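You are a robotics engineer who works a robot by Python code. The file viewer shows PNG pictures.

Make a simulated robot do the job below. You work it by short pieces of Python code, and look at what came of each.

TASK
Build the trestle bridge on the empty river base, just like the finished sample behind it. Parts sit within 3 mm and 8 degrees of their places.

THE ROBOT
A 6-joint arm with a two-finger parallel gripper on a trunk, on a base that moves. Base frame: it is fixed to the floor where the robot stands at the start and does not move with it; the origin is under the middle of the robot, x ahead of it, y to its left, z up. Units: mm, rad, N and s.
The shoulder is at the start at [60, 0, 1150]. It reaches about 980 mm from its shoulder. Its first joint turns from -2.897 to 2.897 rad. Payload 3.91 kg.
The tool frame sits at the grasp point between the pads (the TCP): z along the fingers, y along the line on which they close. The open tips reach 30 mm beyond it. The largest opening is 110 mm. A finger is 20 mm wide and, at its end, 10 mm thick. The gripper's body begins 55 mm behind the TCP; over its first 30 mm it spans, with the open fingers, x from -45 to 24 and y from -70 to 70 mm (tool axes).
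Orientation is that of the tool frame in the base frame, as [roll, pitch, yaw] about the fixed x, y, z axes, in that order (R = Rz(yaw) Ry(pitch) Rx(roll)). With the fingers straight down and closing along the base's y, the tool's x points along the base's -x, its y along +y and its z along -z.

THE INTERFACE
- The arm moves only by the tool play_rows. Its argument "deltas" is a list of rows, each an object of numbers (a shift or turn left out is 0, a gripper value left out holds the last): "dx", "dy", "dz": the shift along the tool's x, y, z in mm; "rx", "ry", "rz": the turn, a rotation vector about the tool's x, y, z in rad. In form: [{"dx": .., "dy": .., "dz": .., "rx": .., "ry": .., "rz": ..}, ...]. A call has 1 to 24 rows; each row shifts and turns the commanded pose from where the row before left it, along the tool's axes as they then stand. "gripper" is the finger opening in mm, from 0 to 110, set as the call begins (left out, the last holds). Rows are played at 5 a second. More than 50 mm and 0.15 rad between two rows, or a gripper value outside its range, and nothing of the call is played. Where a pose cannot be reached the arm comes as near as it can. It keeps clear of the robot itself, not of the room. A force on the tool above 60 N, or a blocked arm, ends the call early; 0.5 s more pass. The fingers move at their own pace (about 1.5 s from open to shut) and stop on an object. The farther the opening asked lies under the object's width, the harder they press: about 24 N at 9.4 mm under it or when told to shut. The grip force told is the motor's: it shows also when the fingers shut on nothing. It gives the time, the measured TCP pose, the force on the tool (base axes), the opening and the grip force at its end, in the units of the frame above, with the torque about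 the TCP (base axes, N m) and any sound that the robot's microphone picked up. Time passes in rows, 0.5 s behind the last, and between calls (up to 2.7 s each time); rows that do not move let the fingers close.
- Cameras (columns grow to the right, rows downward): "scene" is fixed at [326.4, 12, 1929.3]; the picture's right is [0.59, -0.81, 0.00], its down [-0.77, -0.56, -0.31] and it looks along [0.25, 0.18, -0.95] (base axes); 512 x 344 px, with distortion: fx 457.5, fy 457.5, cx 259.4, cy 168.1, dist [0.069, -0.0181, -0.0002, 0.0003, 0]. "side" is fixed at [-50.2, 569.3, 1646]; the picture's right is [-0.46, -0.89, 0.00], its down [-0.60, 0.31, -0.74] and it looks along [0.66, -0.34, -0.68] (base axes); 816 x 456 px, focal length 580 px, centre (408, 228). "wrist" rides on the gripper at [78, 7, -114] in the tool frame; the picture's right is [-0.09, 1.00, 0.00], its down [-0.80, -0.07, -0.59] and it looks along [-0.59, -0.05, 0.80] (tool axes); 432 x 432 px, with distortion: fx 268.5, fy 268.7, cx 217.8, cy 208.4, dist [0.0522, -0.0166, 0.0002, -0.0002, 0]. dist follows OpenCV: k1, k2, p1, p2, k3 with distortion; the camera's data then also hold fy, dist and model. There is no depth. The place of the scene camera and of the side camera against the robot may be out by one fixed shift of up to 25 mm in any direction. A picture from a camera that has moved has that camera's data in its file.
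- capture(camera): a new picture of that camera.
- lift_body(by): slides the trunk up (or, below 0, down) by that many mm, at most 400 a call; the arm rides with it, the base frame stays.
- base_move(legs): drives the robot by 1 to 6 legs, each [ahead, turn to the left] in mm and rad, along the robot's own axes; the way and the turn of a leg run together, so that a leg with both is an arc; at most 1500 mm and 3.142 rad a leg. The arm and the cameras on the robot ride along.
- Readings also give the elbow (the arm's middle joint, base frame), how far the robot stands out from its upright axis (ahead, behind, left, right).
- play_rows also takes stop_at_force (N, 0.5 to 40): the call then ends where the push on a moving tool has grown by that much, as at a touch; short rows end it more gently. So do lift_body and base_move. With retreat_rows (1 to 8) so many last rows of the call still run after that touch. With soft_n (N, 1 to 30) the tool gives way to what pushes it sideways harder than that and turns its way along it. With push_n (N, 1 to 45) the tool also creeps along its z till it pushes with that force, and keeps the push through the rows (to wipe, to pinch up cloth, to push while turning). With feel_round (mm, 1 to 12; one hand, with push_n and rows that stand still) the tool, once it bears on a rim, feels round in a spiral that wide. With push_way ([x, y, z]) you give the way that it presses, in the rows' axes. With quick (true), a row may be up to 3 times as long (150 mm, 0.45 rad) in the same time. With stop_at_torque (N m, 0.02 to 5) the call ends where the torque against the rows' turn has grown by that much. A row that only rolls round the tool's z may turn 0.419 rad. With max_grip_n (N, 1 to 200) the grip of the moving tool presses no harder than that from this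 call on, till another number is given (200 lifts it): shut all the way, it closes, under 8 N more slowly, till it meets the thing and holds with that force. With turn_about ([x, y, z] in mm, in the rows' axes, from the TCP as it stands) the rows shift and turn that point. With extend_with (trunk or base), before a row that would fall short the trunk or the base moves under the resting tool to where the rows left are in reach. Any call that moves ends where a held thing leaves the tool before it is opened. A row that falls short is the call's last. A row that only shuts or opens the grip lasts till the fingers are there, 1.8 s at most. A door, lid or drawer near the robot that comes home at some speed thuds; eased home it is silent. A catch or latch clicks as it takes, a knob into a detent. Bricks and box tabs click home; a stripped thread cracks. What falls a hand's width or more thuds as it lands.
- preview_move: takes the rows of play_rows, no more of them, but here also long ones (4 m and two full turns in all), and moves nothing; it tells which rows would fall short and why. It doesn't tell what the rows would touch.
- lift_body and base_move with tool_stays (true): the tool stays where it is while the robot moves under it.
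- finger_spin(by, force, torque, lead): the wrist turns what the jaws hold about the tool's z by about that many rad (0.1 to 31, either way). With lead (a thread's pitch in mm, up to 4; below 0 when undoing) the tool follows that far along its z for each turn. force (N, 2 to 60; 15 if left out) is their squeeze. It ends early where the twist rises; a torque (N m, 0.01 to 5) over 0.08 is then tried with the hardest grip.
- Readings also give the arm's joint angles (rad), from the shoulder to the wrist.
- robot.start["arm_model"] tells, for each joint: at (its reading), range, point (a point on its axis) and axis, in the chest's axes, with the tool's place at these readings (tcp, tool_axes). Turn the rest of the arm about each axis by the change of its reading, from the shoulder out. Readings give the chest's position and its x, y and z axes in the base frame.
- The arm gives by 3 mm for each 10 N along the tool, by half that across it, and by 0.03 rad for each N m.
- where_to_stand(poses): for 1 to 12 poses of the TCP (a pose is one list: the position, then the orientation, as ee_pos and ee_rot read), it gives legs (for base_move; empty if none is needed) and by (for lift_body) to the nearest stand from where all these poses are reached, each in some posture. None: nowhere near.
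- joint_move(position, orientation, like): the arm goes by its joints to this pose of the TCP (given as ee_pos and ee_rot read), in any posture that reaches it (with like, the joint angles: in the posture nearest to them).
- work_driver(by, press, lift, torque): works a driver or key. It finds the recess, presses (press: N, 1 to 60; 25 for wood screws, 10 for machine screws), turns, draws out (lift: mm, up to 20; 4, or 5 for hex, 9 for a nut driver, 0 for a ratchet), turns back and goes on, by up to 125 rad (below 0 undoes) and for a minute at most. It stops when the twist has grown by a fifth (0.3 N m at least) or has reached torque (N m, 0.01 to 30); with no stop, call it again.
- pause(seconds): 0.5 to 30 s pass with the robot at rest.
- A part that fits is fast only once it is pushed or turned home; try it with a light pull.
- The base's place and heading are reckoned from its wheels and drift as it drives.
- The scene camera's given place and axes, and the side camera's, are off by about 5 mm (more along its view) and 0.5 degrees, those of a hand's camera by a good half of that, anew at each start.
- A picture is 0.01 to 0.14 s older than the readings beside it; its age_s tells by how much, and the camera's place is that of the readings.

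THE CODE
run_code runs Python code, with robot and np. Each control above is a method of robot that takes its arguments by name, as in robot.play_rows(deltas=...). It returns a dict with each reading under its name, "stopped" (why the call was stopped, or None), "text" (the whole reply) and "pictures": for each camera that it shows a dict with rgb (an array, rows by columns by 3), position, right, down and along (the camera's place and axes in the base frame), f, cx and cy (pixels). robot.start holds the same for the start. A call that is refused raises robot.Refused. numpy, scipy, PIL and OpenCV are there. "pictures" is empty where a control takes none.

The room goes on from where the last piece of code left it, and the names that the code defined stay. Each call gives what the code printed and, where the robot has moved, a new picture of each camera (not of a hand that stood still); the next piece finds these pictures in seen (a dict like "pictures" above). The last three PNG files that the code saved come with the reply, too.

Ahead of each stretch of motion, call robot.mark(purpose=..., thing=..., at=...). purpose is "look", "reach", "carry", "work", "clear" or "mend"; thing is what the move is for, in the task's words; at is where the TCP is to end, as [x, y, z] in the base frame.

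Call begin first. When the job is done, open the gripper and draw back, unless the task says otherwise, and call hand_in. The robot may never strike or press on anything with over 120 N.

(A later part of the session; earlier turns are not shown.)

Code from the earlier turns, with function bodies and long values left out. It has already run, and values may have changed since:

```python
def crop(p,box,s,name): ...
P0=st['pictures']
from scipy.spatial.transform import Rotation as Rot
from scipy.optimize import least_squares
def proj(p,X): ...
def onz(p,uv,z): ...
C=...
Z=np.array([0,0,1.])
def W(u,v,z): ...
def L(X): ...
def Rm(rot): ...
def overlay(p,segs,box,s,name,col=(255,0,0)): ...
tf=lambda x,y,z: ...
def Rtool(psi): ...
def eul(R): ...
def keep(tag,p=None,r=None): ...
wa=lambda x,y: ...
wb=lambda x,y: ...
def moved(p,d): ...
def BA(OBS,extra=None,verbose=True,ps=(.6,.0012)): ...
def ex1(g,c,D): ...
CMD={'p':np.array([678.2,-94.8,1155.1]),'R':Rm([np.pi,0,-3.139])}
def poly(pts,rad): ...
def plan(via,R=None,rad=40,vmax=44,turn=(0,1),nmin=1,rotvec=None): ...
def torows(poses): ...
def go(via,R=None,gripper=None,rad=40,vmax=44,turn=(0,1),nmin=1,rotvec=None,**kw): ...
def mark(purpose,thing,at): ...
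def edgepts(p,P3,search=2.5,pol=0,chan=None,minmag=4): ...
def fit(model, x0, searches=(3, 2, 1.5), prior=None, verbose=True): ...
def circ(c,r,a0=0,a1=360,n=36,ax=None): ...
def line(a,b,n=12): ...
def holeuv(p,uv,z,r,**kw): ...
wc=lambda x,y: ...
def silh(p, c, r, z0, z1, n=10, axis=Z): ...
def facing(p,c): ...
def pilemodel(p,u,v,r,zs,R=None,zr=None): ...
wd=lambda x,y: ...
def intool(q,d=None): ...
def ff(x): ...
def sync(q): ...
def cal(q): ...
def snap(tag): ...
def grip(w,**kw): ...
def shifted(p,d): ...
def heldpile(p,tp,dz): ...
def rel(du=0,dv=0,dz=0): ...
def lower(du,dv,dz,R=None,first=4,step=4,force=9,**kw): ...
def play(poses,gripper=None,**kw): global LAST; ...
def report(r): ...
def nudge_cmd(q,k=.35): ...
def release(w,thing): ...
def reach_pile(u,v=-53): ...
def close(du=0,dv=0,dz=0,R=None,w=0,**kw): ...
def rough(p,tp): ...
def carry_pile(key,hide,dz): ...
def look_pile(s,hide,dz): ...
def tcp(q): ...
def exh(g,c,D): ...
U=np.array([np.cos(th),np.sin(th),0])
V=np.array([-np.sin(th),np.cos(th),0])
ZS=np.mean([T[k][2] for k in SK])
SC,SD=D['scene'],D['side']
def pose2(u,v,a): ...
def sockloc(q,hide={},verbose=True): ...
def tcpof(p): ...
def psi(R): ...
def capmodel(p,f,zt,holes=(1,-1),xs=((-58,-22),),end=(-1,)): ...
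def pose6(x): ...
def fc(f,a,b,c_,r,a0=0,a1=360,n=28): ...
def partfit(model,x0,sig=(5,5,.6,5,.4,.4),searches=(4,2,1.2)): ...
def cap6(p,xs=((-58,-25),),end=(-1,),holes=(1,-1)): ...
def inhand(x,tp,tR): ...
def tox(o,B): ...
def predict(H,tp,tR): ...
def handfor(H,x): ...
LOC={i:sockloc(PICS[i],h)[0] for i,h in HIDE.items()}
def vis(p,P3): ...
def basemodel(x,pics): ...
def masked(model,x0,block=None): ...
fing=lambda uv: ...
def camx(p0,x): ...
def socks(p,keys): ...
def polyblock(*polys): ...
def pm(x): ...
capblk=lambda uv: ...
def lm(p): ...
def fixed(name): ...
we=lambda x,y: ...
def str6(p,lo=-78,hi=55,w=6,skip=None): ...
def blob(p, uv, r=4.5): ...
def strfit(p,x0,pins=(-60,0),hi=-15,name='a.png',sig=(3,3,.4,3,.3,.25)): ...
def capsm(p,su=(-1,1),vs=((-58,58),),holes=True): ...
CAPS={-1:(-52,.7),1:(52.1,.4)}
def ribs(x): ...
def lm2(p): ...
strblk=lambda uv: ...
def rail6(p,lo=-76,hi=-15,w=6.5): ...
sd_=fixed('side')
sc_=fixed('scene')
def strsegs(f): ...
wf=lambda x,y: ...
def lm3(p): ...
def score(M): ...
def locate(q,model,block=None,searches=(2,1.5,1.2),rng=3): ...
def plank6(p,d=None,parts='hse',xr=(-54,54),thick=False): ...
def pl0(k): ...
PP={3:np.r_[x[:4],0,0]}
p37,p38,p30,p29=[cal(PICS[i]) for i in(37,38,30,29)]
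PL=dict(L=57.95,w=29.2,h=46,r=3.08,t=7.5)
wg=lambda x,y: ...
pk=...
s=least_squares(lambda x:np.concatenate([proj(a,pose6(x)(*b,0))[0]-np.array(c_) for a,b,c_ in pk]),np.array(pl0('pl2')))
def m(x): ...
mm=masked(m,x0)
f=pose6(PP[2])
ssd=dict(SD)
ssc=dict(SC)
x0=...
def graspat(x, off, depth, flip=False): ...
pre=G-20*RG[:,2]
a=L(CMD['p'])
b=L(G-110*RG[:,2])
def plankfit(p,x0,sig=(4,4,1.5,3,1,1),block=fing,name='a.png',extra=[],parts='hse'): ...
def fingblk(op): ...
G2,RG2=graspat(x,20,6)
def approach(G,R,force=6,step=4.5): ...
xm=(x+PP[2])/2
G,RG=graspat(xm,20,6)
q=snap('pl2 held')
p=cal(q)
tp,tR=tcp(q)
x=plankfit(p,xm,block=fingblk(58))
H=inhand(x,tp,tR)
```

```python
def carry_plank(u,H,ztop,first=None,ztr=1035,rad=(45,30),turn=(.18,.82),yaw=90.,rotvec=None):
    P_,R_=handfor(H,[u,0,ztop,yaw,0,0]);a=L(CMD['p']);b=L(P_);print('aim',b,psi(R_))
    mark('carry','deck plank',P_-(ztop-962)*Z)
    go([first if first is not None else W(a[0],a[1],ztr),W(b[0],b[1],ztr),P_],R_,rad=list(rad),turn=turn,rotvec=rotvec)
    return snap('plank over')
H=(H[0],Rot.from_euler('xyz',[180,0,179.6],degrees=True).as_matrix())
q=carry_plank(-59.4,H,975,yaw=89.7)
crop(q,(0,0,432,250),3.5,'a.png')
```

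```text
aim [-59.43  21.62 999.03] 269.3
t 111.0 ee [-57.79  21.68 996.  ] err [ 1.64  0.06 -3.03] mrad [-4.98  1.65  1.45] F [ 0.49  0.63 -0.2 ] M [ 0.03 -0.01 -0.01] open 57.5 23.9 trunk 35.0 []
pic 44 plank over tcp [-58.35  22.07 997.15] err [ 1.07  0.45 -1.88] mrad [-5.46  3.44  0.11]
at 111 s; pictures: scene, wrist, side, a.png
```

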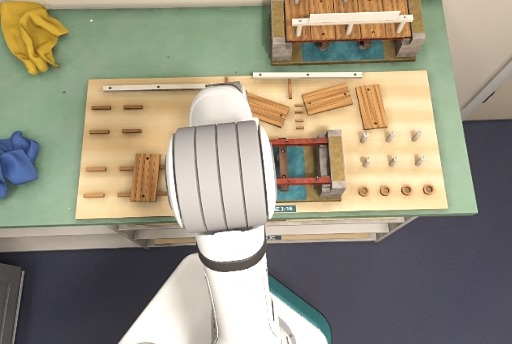

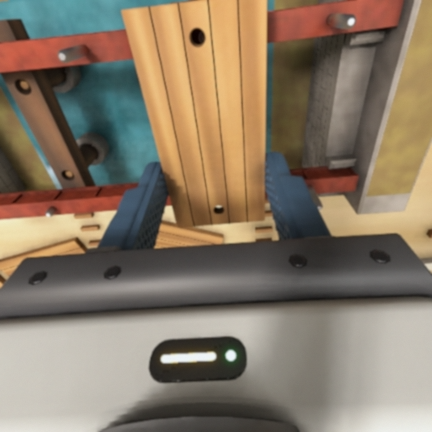

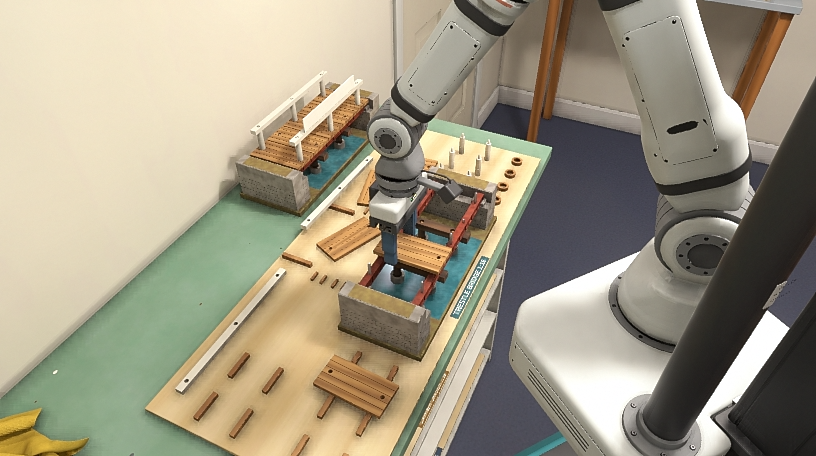

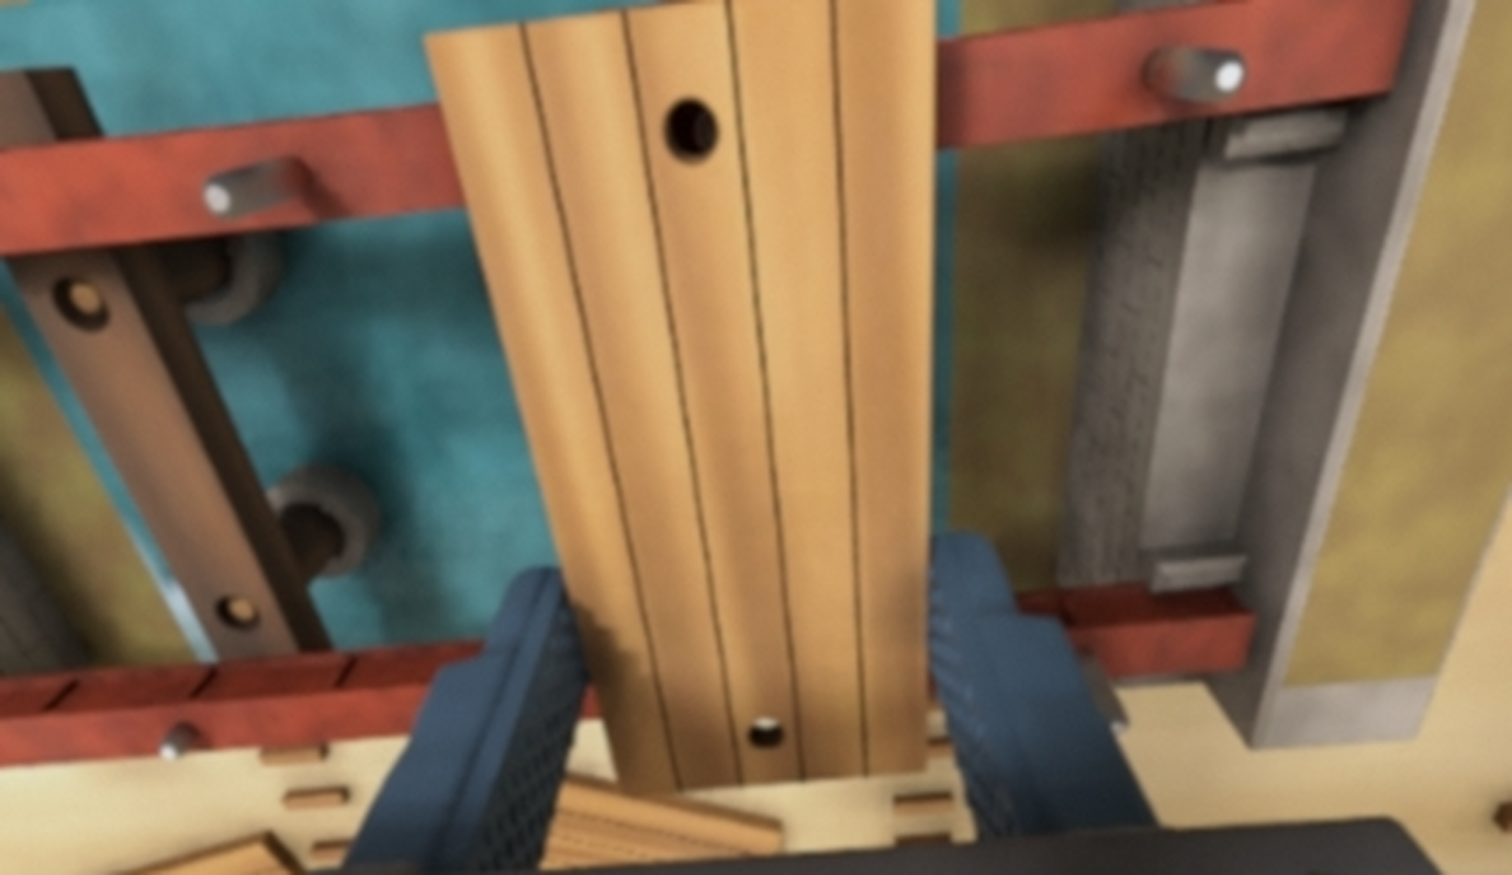

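```python
PL['r']=3.2
SN=dict(u=.4,v=-46.15);SF=dict(u=.9,v=46.0)
def stringers(p,rngs):
    M=[]
    for lo,hi in rngs:
        M+=[(p,line(W(lo,SN['v']+s*6.05,954),W(hi,SN['v']+s*6.05,954),int((hi-lo)/3)),dict(chan=[1,-1,0],minmag=10)) for s in(1,-1)]
        M+=[(p,line(W(lo,SF['v']+6.05,954),W(hi,SF['v']+6.05,954),int((hi-lo)/3)),dict(chan=[0,1,0],minmag=10))]
    return M
def ledge(p,s):return [(p,line(W(s*134.13,-25,935.96),W(s*134.13,25,935.96),20),dict(chan=[.33,.33,.33],minmag=6))]
def capholes(p,s):return [(p,circ(W(CAPS[s][0],CAPS[s][1]+30*b,935.8),4.25,n=20),dict(pol=-1)) for b in(1,-1)]
def waterl(p,s):return [(p,line(W(s*105.08,-25,882.13),W(s*105.08,35,882.13),20),dict(chan=[1,0,-1],minmag=12))]
def plankblk(p,x,m=5):
    f=pose6(x);P_=proj(p,np.concatenate([line(f(a*62,-b*32,0),f(a*62,b*32,0),6) if i%2==0 else line(f(a*62,b*32,0),f(-a*62,b*32,0),6) for i,(a,b) in enumerate(((1,1),(1,1),(-1,-1),(-1,-1)))]))
    pb=polyblock(P_);fb=fingblk(58);return lambda uv:pb(uv)|fb(uv)
def pins(p,lst):
    out={}
    for u,s in lst:
        S=SN if s<0 else SF;z=979.2 if u%120==0 else 962.6;uv=blob(p,proj(p,W(u+S['u'],S['v'],z))[0],3.5);out[u,s]=L(onz(p,uv,z)[0])[:2]-[u,0]
    print('pins',out);return out
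xp=predict(H,*tcp(q))
p,tp,tR=locate(q,lambda p:stringers(p,((-148,-125),(-112,-90),(-28,-8),(10,55)))+ledge(p,-1)+capholes(p,1)+waterl(p,-1),plankblk(cal(q),xp))
print(L(tp),psi(tR),L(CMD['p']));pins(p,[(0,-1),(-120,-1),(60,1)])
x=plankfit(p,predict(H,tp,tR),block=fingblk(58));H=inhand(x,tp,tR);print(H[0],Rot.from_matrix(H[1]).as_euler('xyz',degrees=True))
f=pose6(x);print('holes',L(f(-46,0,0)),L(f(46,0,0)))
```

```text
fit [ 0.59 -1.83  1.51  0.74 -1.37 -0.68] n 104 of 109 rms 0.39
[-57.55  20.33 998.73] 269.2675130068603 [-59.43  21.62 999.03]
pins {(0, -1): array([  0.19, -46.31]), (-120, -1): array([  0.46, -46.41]), (60, 1): array([ 0.84, 46.32])}
fit [-57.61  -1.54 975.17  89.99   0.14   0.86] n 96 of 96 rms 0.16
[21.75 -0.27 23.66] [-179.98   -0.59  179.28]
holes [-57.62 -47.53 975.87] [-57.6   44.46 974.48]
at 111 s; pictures: a.png
```

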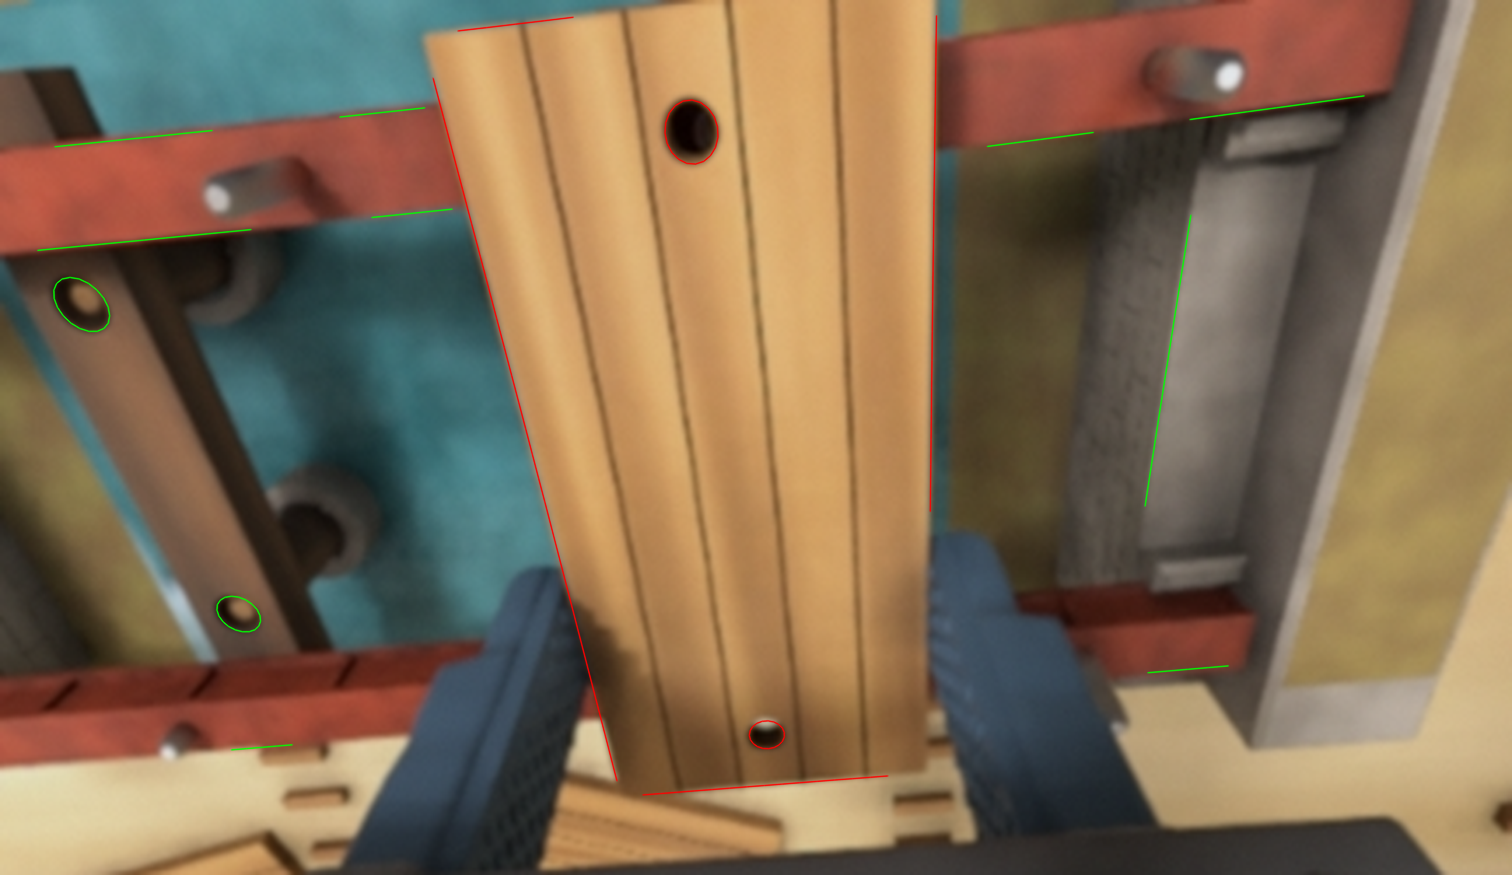

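```python
def aim_plank(H,x,tp,tR,target,k=.3):
    # new commanded pose for the wanted part pose; a share k of the arm's present lag is taken as lasting
    P_,R_=handfor(H,target);lag=tp-CMD['p'];w=Rot.from_matrix(tR@CMD['R'].T).as_rotvec()
    return P_-k*lag,Rot.from_rotvec(-.5*w).as_matrix()@R_
P_,R_=aim_plank(H,x,tp,tR,[-59.4,-.05,972.5,89.7,0,.15]);print(L(P_))
go([P_],R_,nmin=3)
q=snap('plank low')
LM2=lambda p:stringers(p,((-148,-125),(-112,-90),(-28,-8),(10,55)))+ledge(p,-1)+capholes(p,1)+waterl(p,-1)
p,tp,tR=locate(q,LM2,plankblk(cal(q),predict(H,*tcp(q))))
print(L(tp),psi(tR),L(CMD['p']));pins(p,[(0,-1),(-120,-1),(60,1)])
x=plankfit(p,predict(H,tp,tR),block=fingblk(58));f=pose6(x);print('holes',L(f(-46,0,-8)),L(f(46,0,-8)))
```

```text
[-59.85  21.91 996.42]
t 111.8 ee [-59.9   20.29 993.5 ] err [-0.04 -1.62 -2.92] mrad [-8.12  0.86  4.78] F [ 0.11 -0.34  0.1 ] M [-0.01 -0.   -0.03] open 57.5 23.6 trunk 35.0 []
pic 45 plank low tcp [-58.04  21.45 995.84] err [ 1.81 -0.45 -0.58] mrad [-5.8   1.38  5.6 ]
fit [-0.45 -0.42  0.58  0.17  1.4  -1.39] n 123 of 132 rms 0.38
[-58.53  21.04 996.41] 269.23481530966507 [-59.85  21.91 996.42]
pins {(0, -1): array([  0.15, -46.32]), (-120, -1): array([  0.46, -46.42]), (60, 1): array([ 0.74, 46.  ])}
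fit [-58.6   -0.6  972.67  89.94  -0.04   0.35] n 95 of 95 rms 0.16
holes [-58.64 -46.65 964.95] [-58.55  45.35 964.39]
at 112 s; pictures: scene, wrist, side, a.png
```

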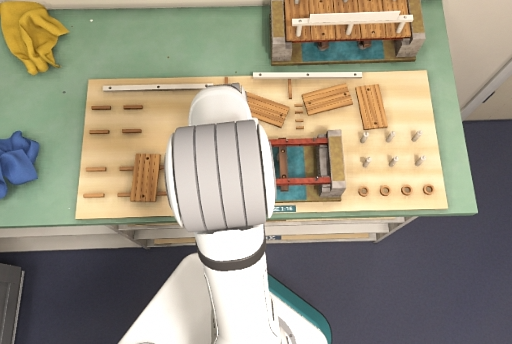

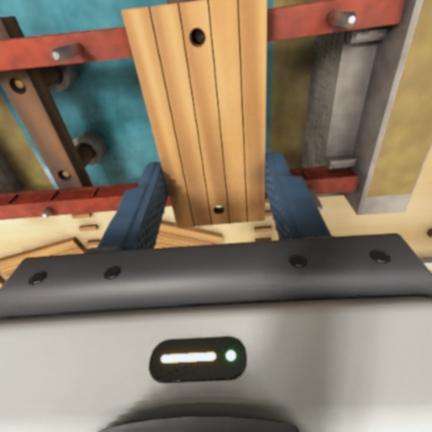

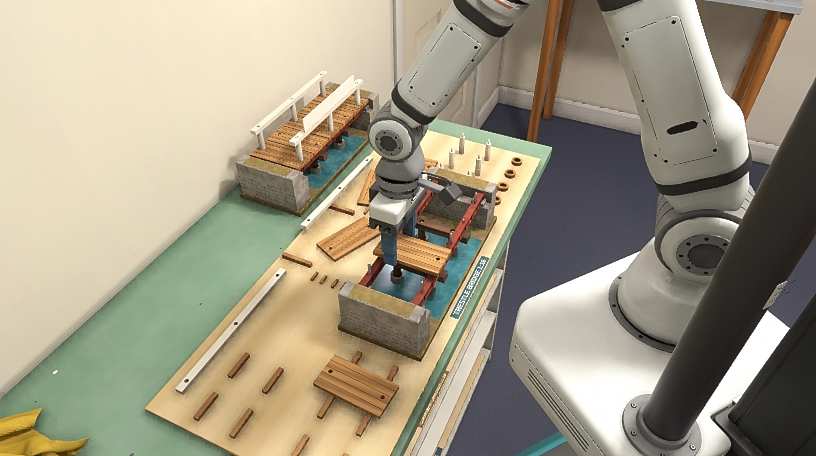

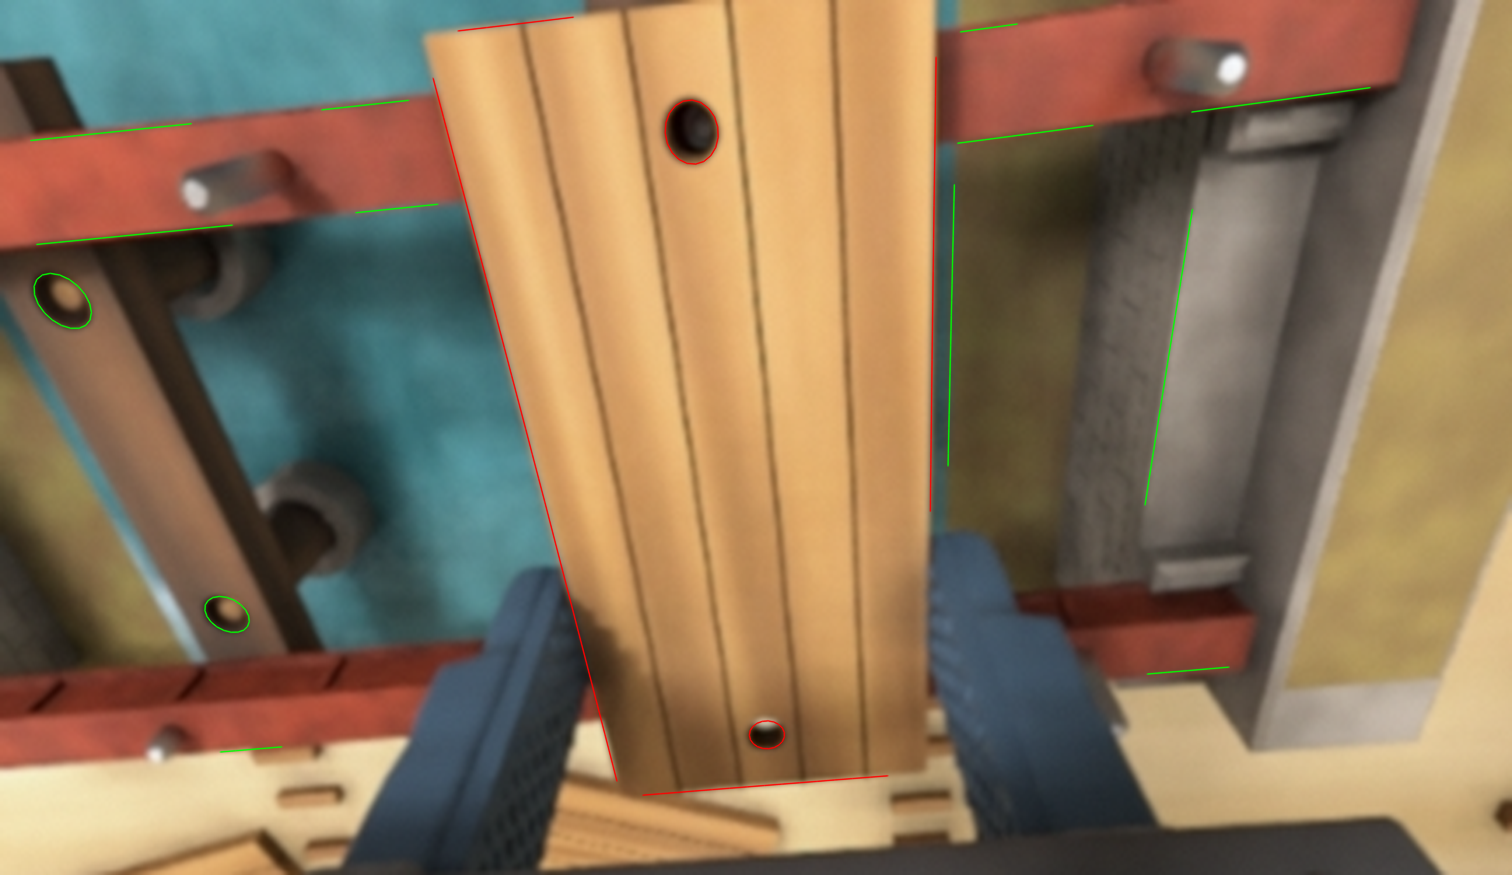

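```python
lower(-.6,.3,13.5,first=1,step=2.2,force=7)
q=snap('plank on')
p,tp,tR=locate(q,LM2,plankblk(cal(q),predict(H,*tcp(q))))
print(L(tp),psi(tR),L(CMD['p']));pins(p,[(0,-1),(-120,-1),(60,1)])
x=plankfit(p,predict(H,tp,tR),block=fingblk(58));f=pose6(x);print('holes',L(f(-46,0,-8)),L(f(46,0,-8)))
```

```text
t 113.9 ee [-60.79  22.39 984.8 ] err [-0.34  0.18  1.88] mrad [-3.99  7.99  0.84] F [ 0.18 -0.9   0.9 ] M [ 0.02  0.05 -0.04] open 57.5 24.3 trunk 35.0 ["stopped in row 7: the force on the tool changed by as much as was asked; the commanded pose now lies on the row's line, as far along as the tool got"]
cmd now [-60.45  22.21 985.8 ]
pic 46 plank on tcp [-60.43  21.65 985.66] err [ 0.02 -0.56 -0.14] mrad [-3.53  7.87 -2.3 ]
fit [ 1.32  0.11  0.62  0.27 -0.49  2.  ] n 85 of 90 rms 0.39
[-59.21  21.82 986.31] 268.9740682107903 [-60.45  22.21 985.8 ]
pins {(0, -1): array([  0.04, -46.33]), (-120, -1): array([  0.5 , -46.41]), (60, 1): array([ 0.81, 46.27])}
fit [-59.48   0.22 962.6   89.67   0.29   0.28] n 100 of 95 rms 0.16
holes [-59.79 -45.82 954.82] [-59.26  46.18 954.37]
at 114 s; pictures: scene, wrist, side, a.png
```

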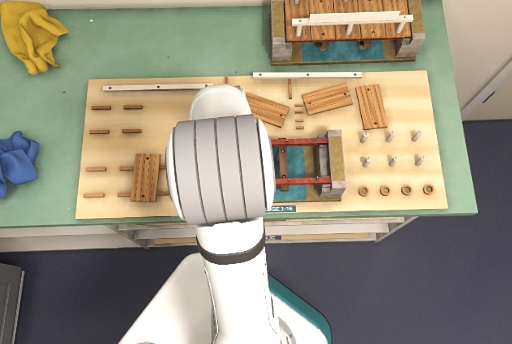

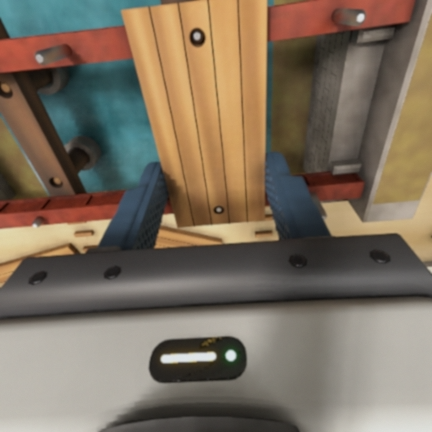

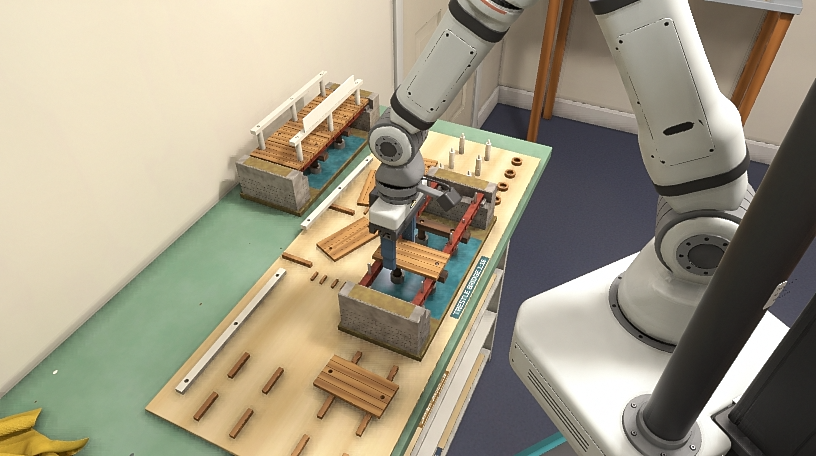

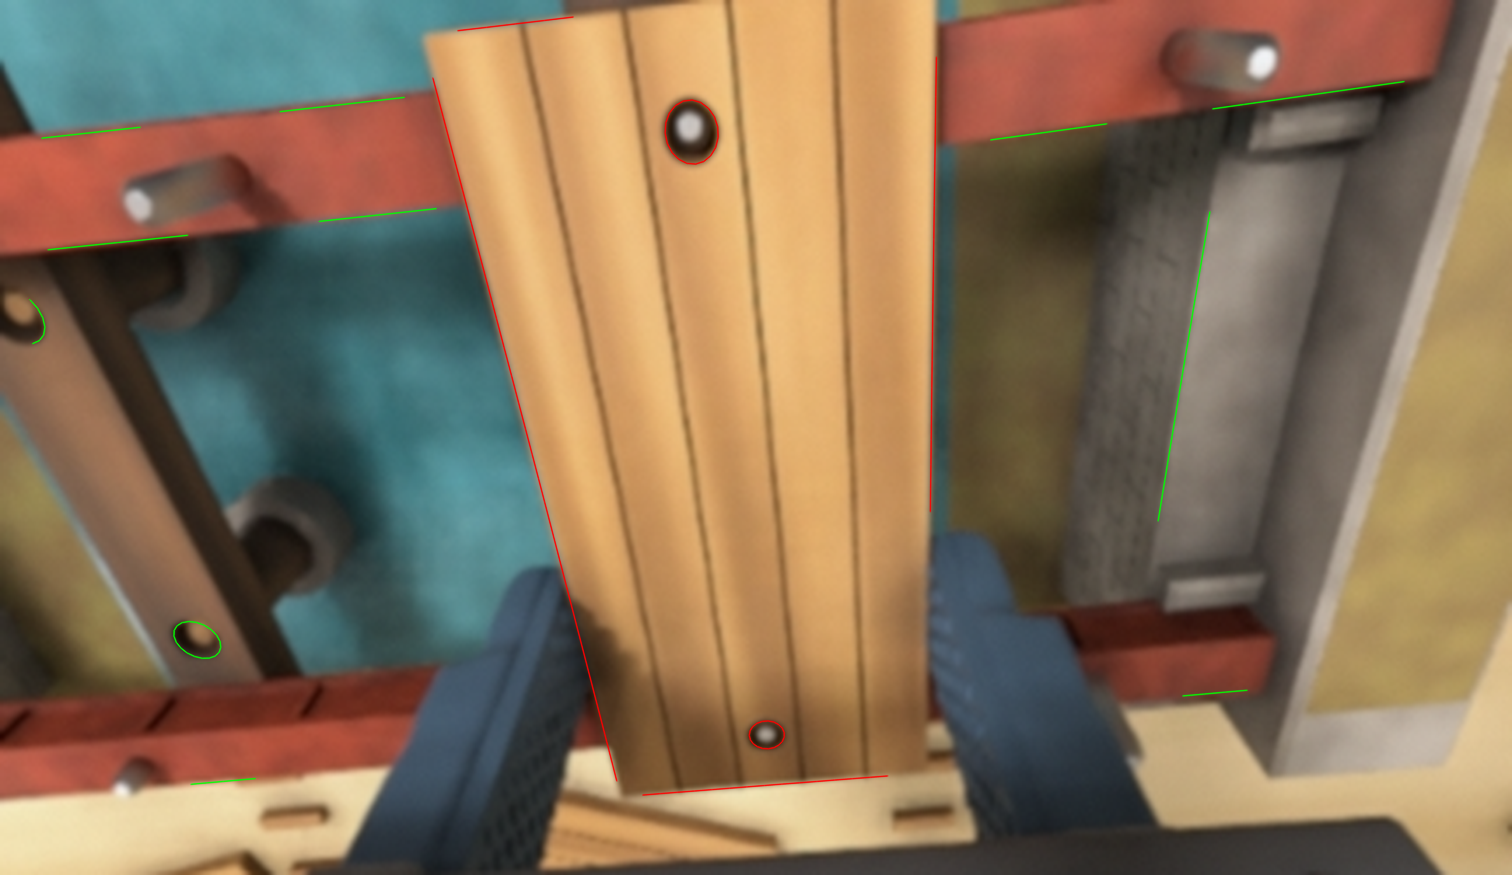

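```python
def go2(via,R,gripper=None,rad=40,turn=(0,1),tail=(5,4,2.5,1.5),rotvec=None,vmax=46):
    # a flowing path whose last millimetres along the tool are slow
    ax=R[:,2];end=np.array(via[-1]);t=np.cumsum(tail);start=end-ax*t[-1]
    poses=plan(list(via[:-1])+[start],R,rad,vmax,turn,1,rotvec)+[(start+ax*a,R) for a in t]
    if len(poses)>24:print('rows',len(poses))
    return play(poses,gripper)
def plan(via,R=None,rad=40,vmax=44,turn=(0,1),nmin=1,rotvec=None):
    R=CMD['R'] if R is None else R
    pts,s=poly([CMD['p']]+list(via),rad);Ls=s[-1]
    rv=Rot.from_matrix(R@CMD['R'].T).as_rotvec() if rotvec is None else rotvec
    for n in range(nmin,60):
        w=np.minimum(1,np.minimum(np.arange(1,n+1),np.arange(n,0,-1))/3.5);f=np.cumsum(w)/w.sum()
        P=np.c_[[np.interp(f*Ls,s,pts[:,k]) for k in range(3)]].T
        g=np.clip((f-turn[0])/(turn[1]-turn[0]),0,1)
        if np.diff(np.r_[0,f]).max()*Ls<=vmax and np.diff(np.r_[0,g]).max()*np.linalg.norm(rv)<=.148 and f[0]*Ls<=max(14,vmax/3.4):break
    return list(zip(P,[Rot.from_rotvec(rv*a).as_matrix()@CMD['R'] for a in g]))
def fetch_plank(x0,flip=False,off=12,depth=6,ztr=1028,turn=(.1,.85),rad=(30,50)):
    G,RG=graspat(x0,off,depth,flip);a=L(CMD['p']);b=L(G);print('grasp',b,psi(RG))
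    mark('reach','deck plank',G)
    go2([W(a[0],a[1],ztr),W(b[0],b[1],ztr),G],RG,rad=list(rad),turn=turn)
    q=snap('plank at');p=cal(q);tp,tR=tcp(q)
    xs=np.array(x0,float)+[0,0,0,180*flip,0,0];x=plankfit(p,xs,sig=(4,4,.7,3,.3,.3),block=fingblk(69),name='b.png');h=inhand(x,tp,tR);print('before closing',h[0],Rot.from_matrix(h[1]).as_euler('xyz',degrees=True))
    assert abs(h[0][1])<3 and 21.5<h[0][2]<26
    grip(0)
    q=snap('plank held');p=cal(q);tp,tR=tcp(q)
    x=plankfit(p,x,sig=(4,4,.7,3,.3,.3),block=fingblk(58),name='b.png');h=inhand(x,tp,tR);print('held',h[0],Rot.from_matrix(h[1]).as_euler('xyz',degrees=True));return h
def carry_plank(u,H,ztop,ztr=1035,rad=(45,30),turn=(.15,.85),yaw=89.7):
    P_,R_=handfor(H,[u,0,ztop,yaw,0,0]);a=L(CMD['p']);b=L(P_);print('aim',b,psi(R_))
    mark('carry','deck plank',P_-(ztop-962)*Z)
    go2([W(a[0],a[1],ztr),W(b[0],b[1],ztr),P_],R_,rad=list(rad),turn=turn,tail=(4,2.5,1.5))
    return snap('plank over')
CMD['p']=rel(.5,-.2,0);CMD['R']=Rot.from_rotvec((-3*U+3*V)*1e-3).as_matrix()@CMD['R']
release(69,'deck plank')
H=fetch_plank(PP[4])
q=carry_plank(60.6,H,973.5)
crop(q,(0,0,432,250),3.5,'a.png')
```

```text
t 114.5 ee [-59.27  21.57 984.8 ] err [ 0.68 -0.43 -1.  ] mrad [-1.15 -4.2   2.77] F [0.25 0.31 0.5 ] M [ 0.01 -0.01 -0.02] open 69.4 0.1 trunk 35.0 ['mean force: [0.03, -0.12, 0.73]']
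grasp [183.1  189.   900.41] 193.41150787210003
t 118.6 ee [183.39 188.71 900.5 ] err [ 0.29 -0.29  0.09] mrad [ 4.46 -3.06  2.77] F [0.47 0.27 0.4 ] M [-0.03 -0.03  0.01] open 69.4 0.1 trunk 35.0 []
pic 47 plank at tcp [182.5  188.26 901.27] err [-0.59 -0.74  0.85] mrad [ 2.88 -3.06  1.74]
fit [171.87 185.49 876.03  13.56   0.07  -0.22] n 118 of 114 rms 0.27
before closing [11.08 -0.26 25.19] [179.95   0.01 179.95]
t 119.7 ee [182.95 189.94 900.  ] err [-0.14  0.94 -0.41] mrad [ 4.46 -3.06  2.77] F [-0.28 -0.03  1.2 ] M [ 0.04 -0.07 -0.03] open 57.3 24.0 trunk 35.0 ['mean force: [-0.05, -0.3, 0.83]']
pic 48 plank held tcp [181.32 190.63 901.54] err [-1.78  1.63  1.13] mrad [ 4.71 -1.19  1.74]
fit [170.33 187.94 875.6   13.74   0.21  -0.1 ] n 102 of 97 rms 0.25
held [11.37 -0.15 25.92] [179.97  -0.03 179.77]
aim [ 60.57  11.35 999.42] 269.46999020987397
t 123.8 ee [ 59.9   11.07 997.7 ] err [-0.67 -0.28 -1.72] mrad [ 2.39 -1.04 -0.52] F [ 0.11 -0.34  0.1 ] M [-0.01 -0.02  0.03] open 57.3 24.1 trunk 35.0 []
pic 49 plank over tcp [ 60.25  10.76 998.75] err [-0.32 -0.59 -0.68] mrad [ 5.14 -0.71 -0.05]
at 124 s; pictures: scene, wrist, side, b.png, a.png
```

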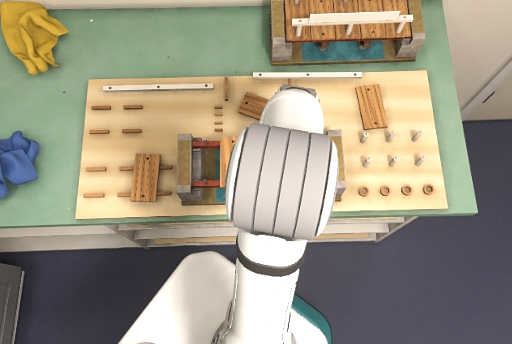

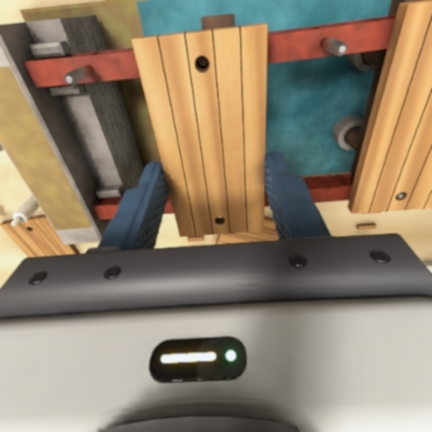

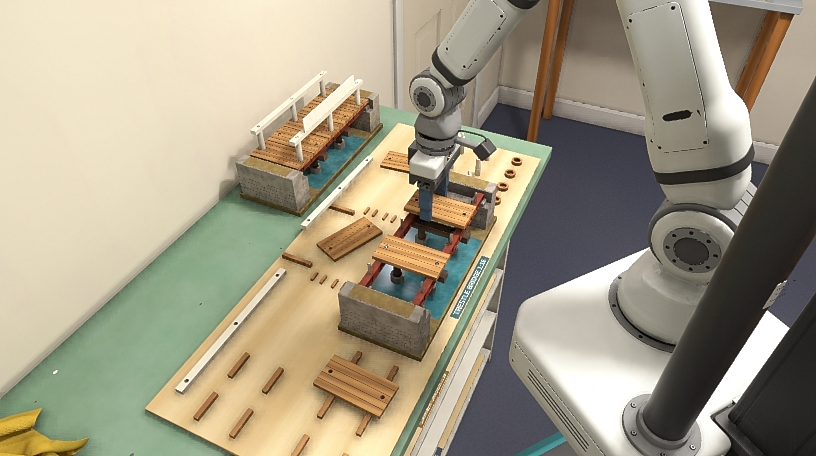

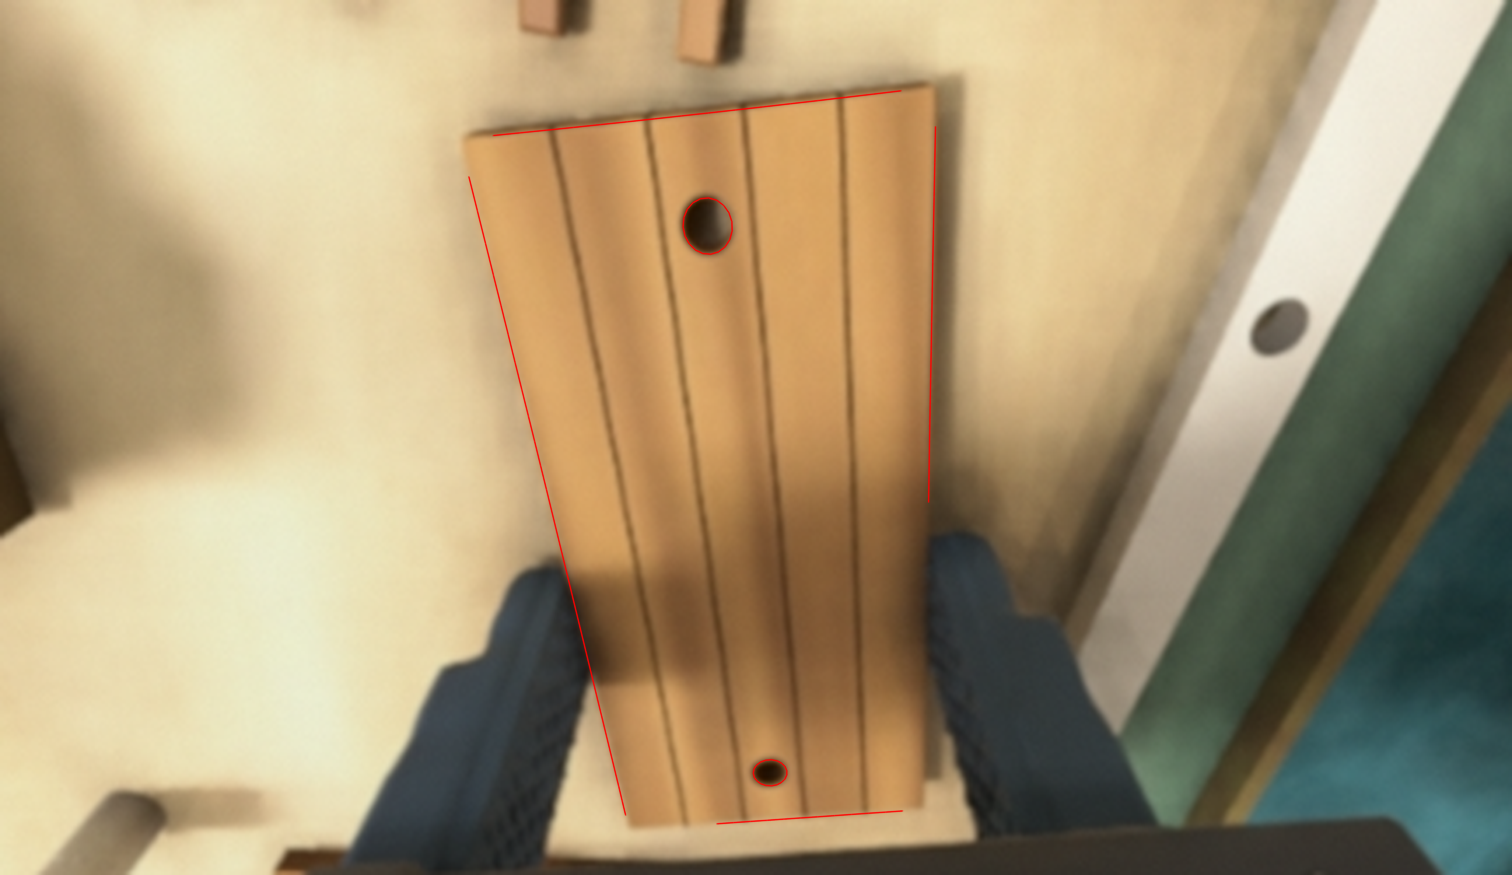

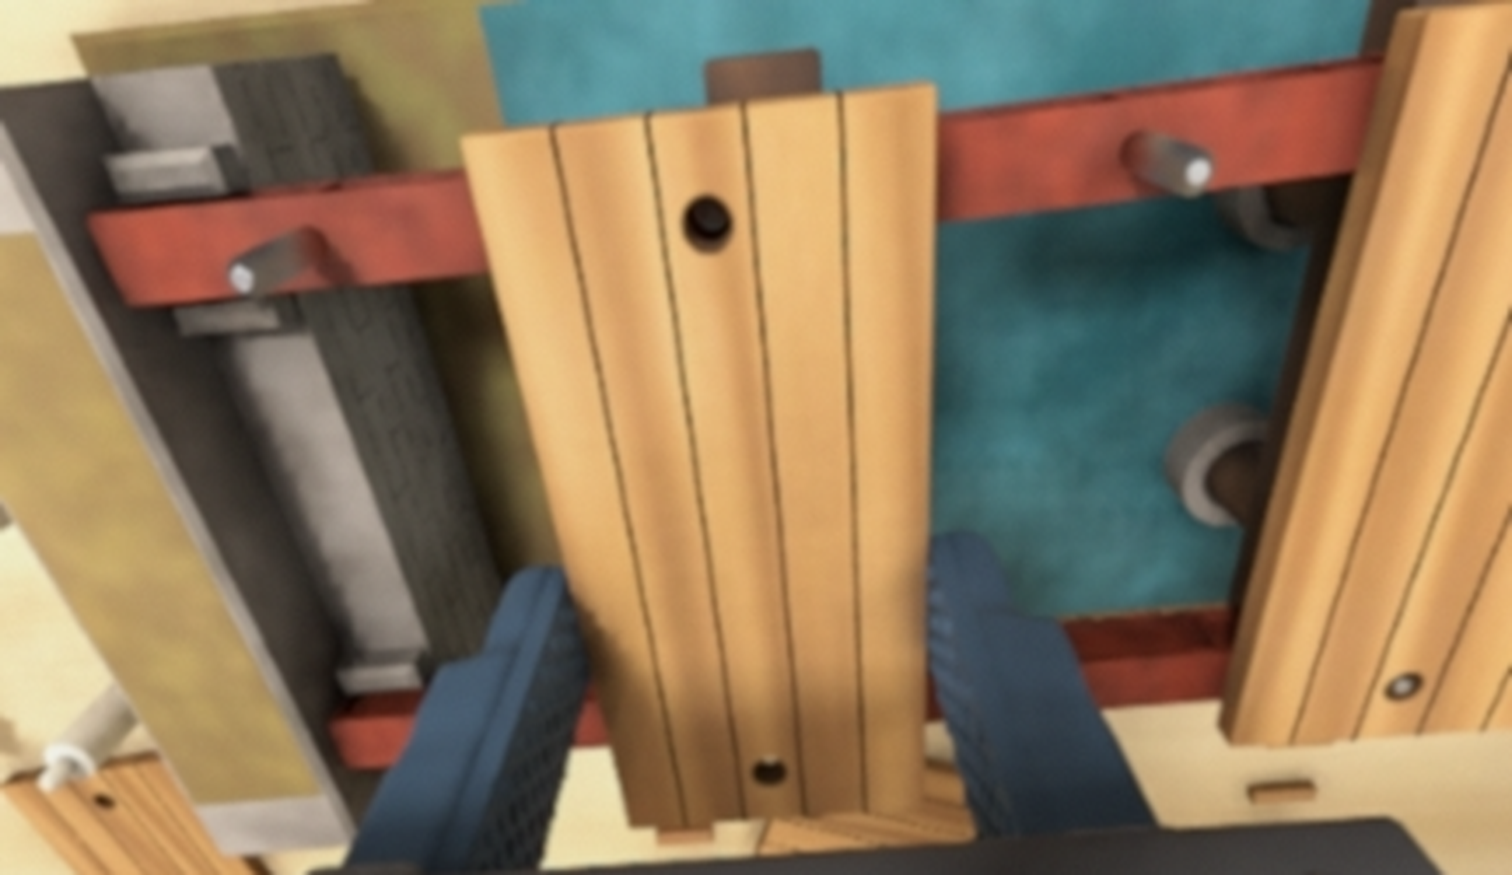

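```python
SN=dict(u=.3,v=-46.3);SF=dict(u=.8,v=46.1)
def pin3(u,s):S=SN if s<0 else SF;return W(u+S['u'],S['v'],979.2 if u%120==0 else 962.6)
def locate(q,model,block=None,searches=(2,1.5,1.2),rng=3,pts=()):
    p0=cal(q);edgepts(p0,circ(W(0,0,ZS),5))
    mm=masked(lambda x:model(camx(p0,x)),np.zeros(6),block)
    G=[np.array([a,b,0,0,0,0.]) for a in np.arange(-rng,rng+.1,.6) for b in np.arange(-rng,rng+.1,.6)]
    x0=max(G,key=lambda x:score(mm(x)));pr=lambda x:np.r_[x[:3]/.8,x[3:]/1.2]*.25
    x=fit(mm,x0,searches=searches,prior=pr,verbose=not len(pts))
    if len(pts):
        p=camx(p0,x);P3=np.array(pts);uv=np.array([blob(p,a,3.5) for a in proj(p,P3)])
        x=fit(mm,x,searches=(1.2,),prior=lambda x:np.r_[pr(x),np.repeat((proj(camx(p0,x),P3)-uv).ravel(),10)])
        print('pin res',(proj(camx(p0,x),P3)-uv).ravel())
    p=camx(p0,x);p['segs']=[(k[1],(0,255,0)) for k in mm(x)]+[([a],(0,0,255)) for a in pts];return (p,)+tcpof(p)
def see_plank(q,LM,pts,u,name='a.png'):
    p,tp,tR=locate(q,LM,plankblk(cal(q),predict(H,*tcp(q))),pts=pts);print('tcp',L(tp),psi(tR),'cmd',L(CMD['p']))
    x=plankfit(p,predict(H,tp,tR),sig=(4,4,.7,3,.4,.5),block=fingblk(58),name=name);f=pose6(x)
    print('holes - pins',(L(f(-46,0,-8))-L(pin3(u,-1)))[:2],(L(f(46,0,-8))-L(pin3(u,1)))[:2],'bottom',L(f(-46,0,-8))[2],L(f(46,0,-8))[2]);return p,tp,tR,x
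LM4=lambda p:stringers(p,((128,148),(90,112),(8,28),(-25,-8)))+ledge(p,1)+[(p,line(W(105.08,-70,882.13),W(105.08,-55,882.13),8),dict(chan=[1,0,-1],minmag=12)),(p,circ(W(-52,30,ZS),12.6,-70,50,14),dict(chan=[1,0,0],minmag=10))]
PT4=[pin3(120,-1),pin3(0,-1),pin3(-60,1)]
p,tp,tR,x=see_plank(q,LM4,PT4,60);H=inhand(x,tp,tR)
```

```text
fit [ 1.13  1.13  1.88 -5.77  4.38 -0.35] n 126 of 79 rms 0.39
pin res [-0.05  0.13  0.04  0.06  0.06  0.3 ]
tcp [  60.92   11.24 1000.14] 269.4464499838269 cmd [ 60.57  11.35 999.42]
fit [ 60.73  -0.41 974.77  89.75   0.65   0.3 ] n 106 of 105 rms 0.3
holes - pins [ 0.14 -0.15] [ 0.04 -0.56] bottom 967.0130230472492 966.5369566484158
at 124 s; pictures: a.png
```

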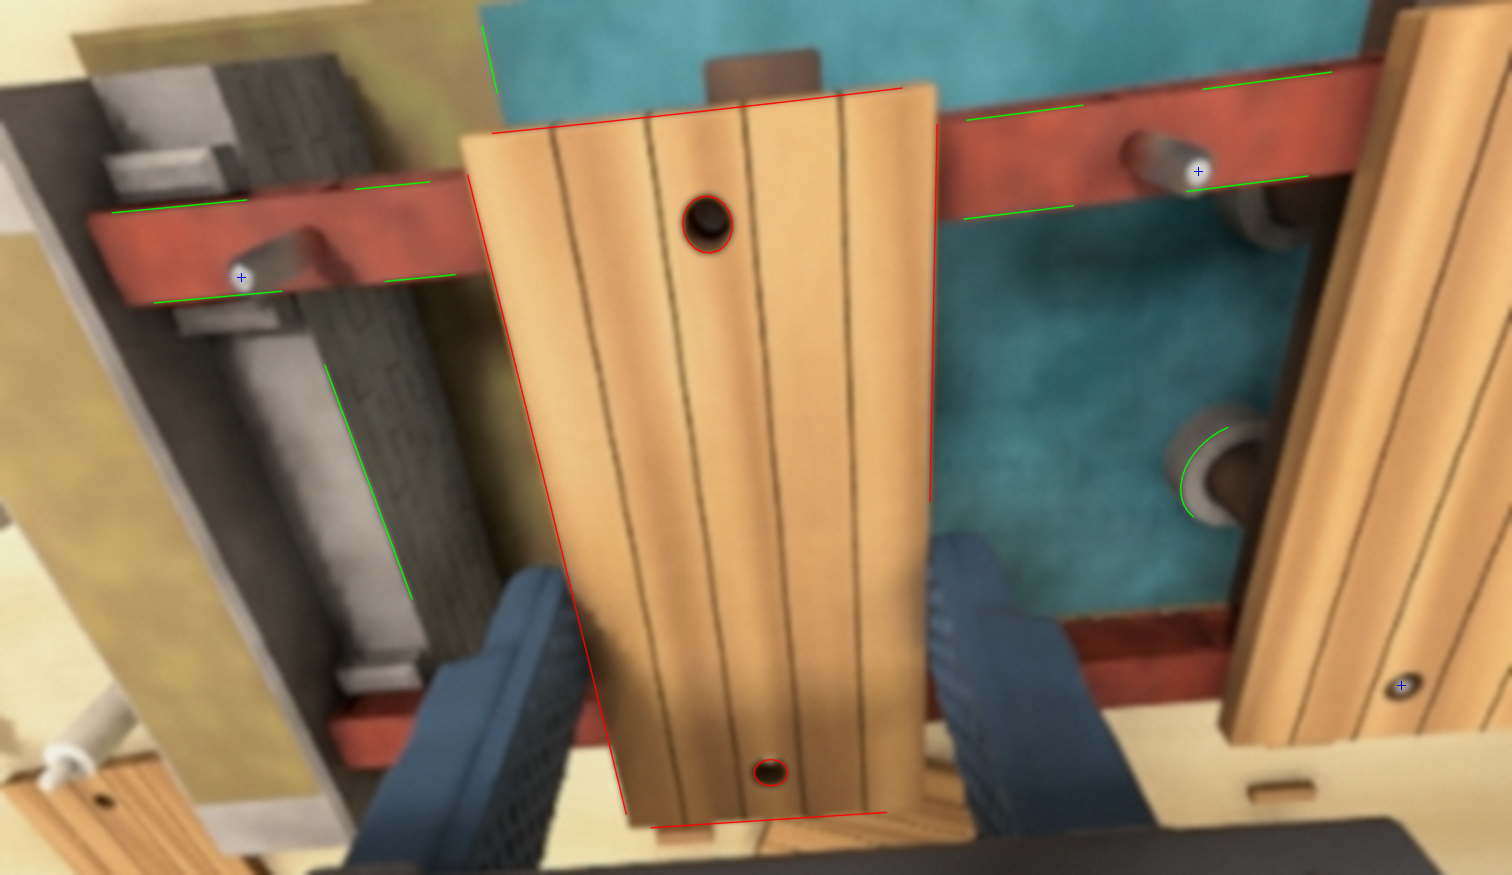

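```python
lower(0,.2,15,first=2.5,step=2.5,force=7)
q=snap('plank on');p,tp,tR,x=see_plank(q,LM4,PT4,60)
```

```text
t 125.7 ee [ 60.66  12.37 986.1 ] err [0.1  0.82 1.68] mrad [ 2.39 -1.04 -0.52] F [1.12 0.78 2.5 ] M [-0.03  0.04 -0.02] open 57.3 24.1 trunk 35.0 ["stopped in row 6: the force on the tool changed by as much as was asked; the commanded pose now lies on the row's line, as far along as the tool got"]
cmd now [ 60.57  11.55 987.1 ]
pic 50 plank on tcp [ 62.09  11.61 987.58] err [1.52 0.06 0.48] mrad [ 3.02 -0.59  0.12]
fit [-0.09  0.18  1.17 -2.08  4.78 -1.22] n 126 of 81 rms 0.51
pin res [0.   0.06 0.02 0.16 0.13 0.32]
tcp [ 61.56  11.55 988.55] 269.4060161213488 cmd [ 60.57  11.55 987.1 ]
fit [ 61.27  -0.08 963.13  89.77   0.45   0.24] n 109 of 105 rms 0.26
holes - pins [0.72 0.18] [ 0.6  -0.22] bottom 955.3252879631141 954.9345667926303
at 126 s; pictures: scene, wrist, side, a.png
```

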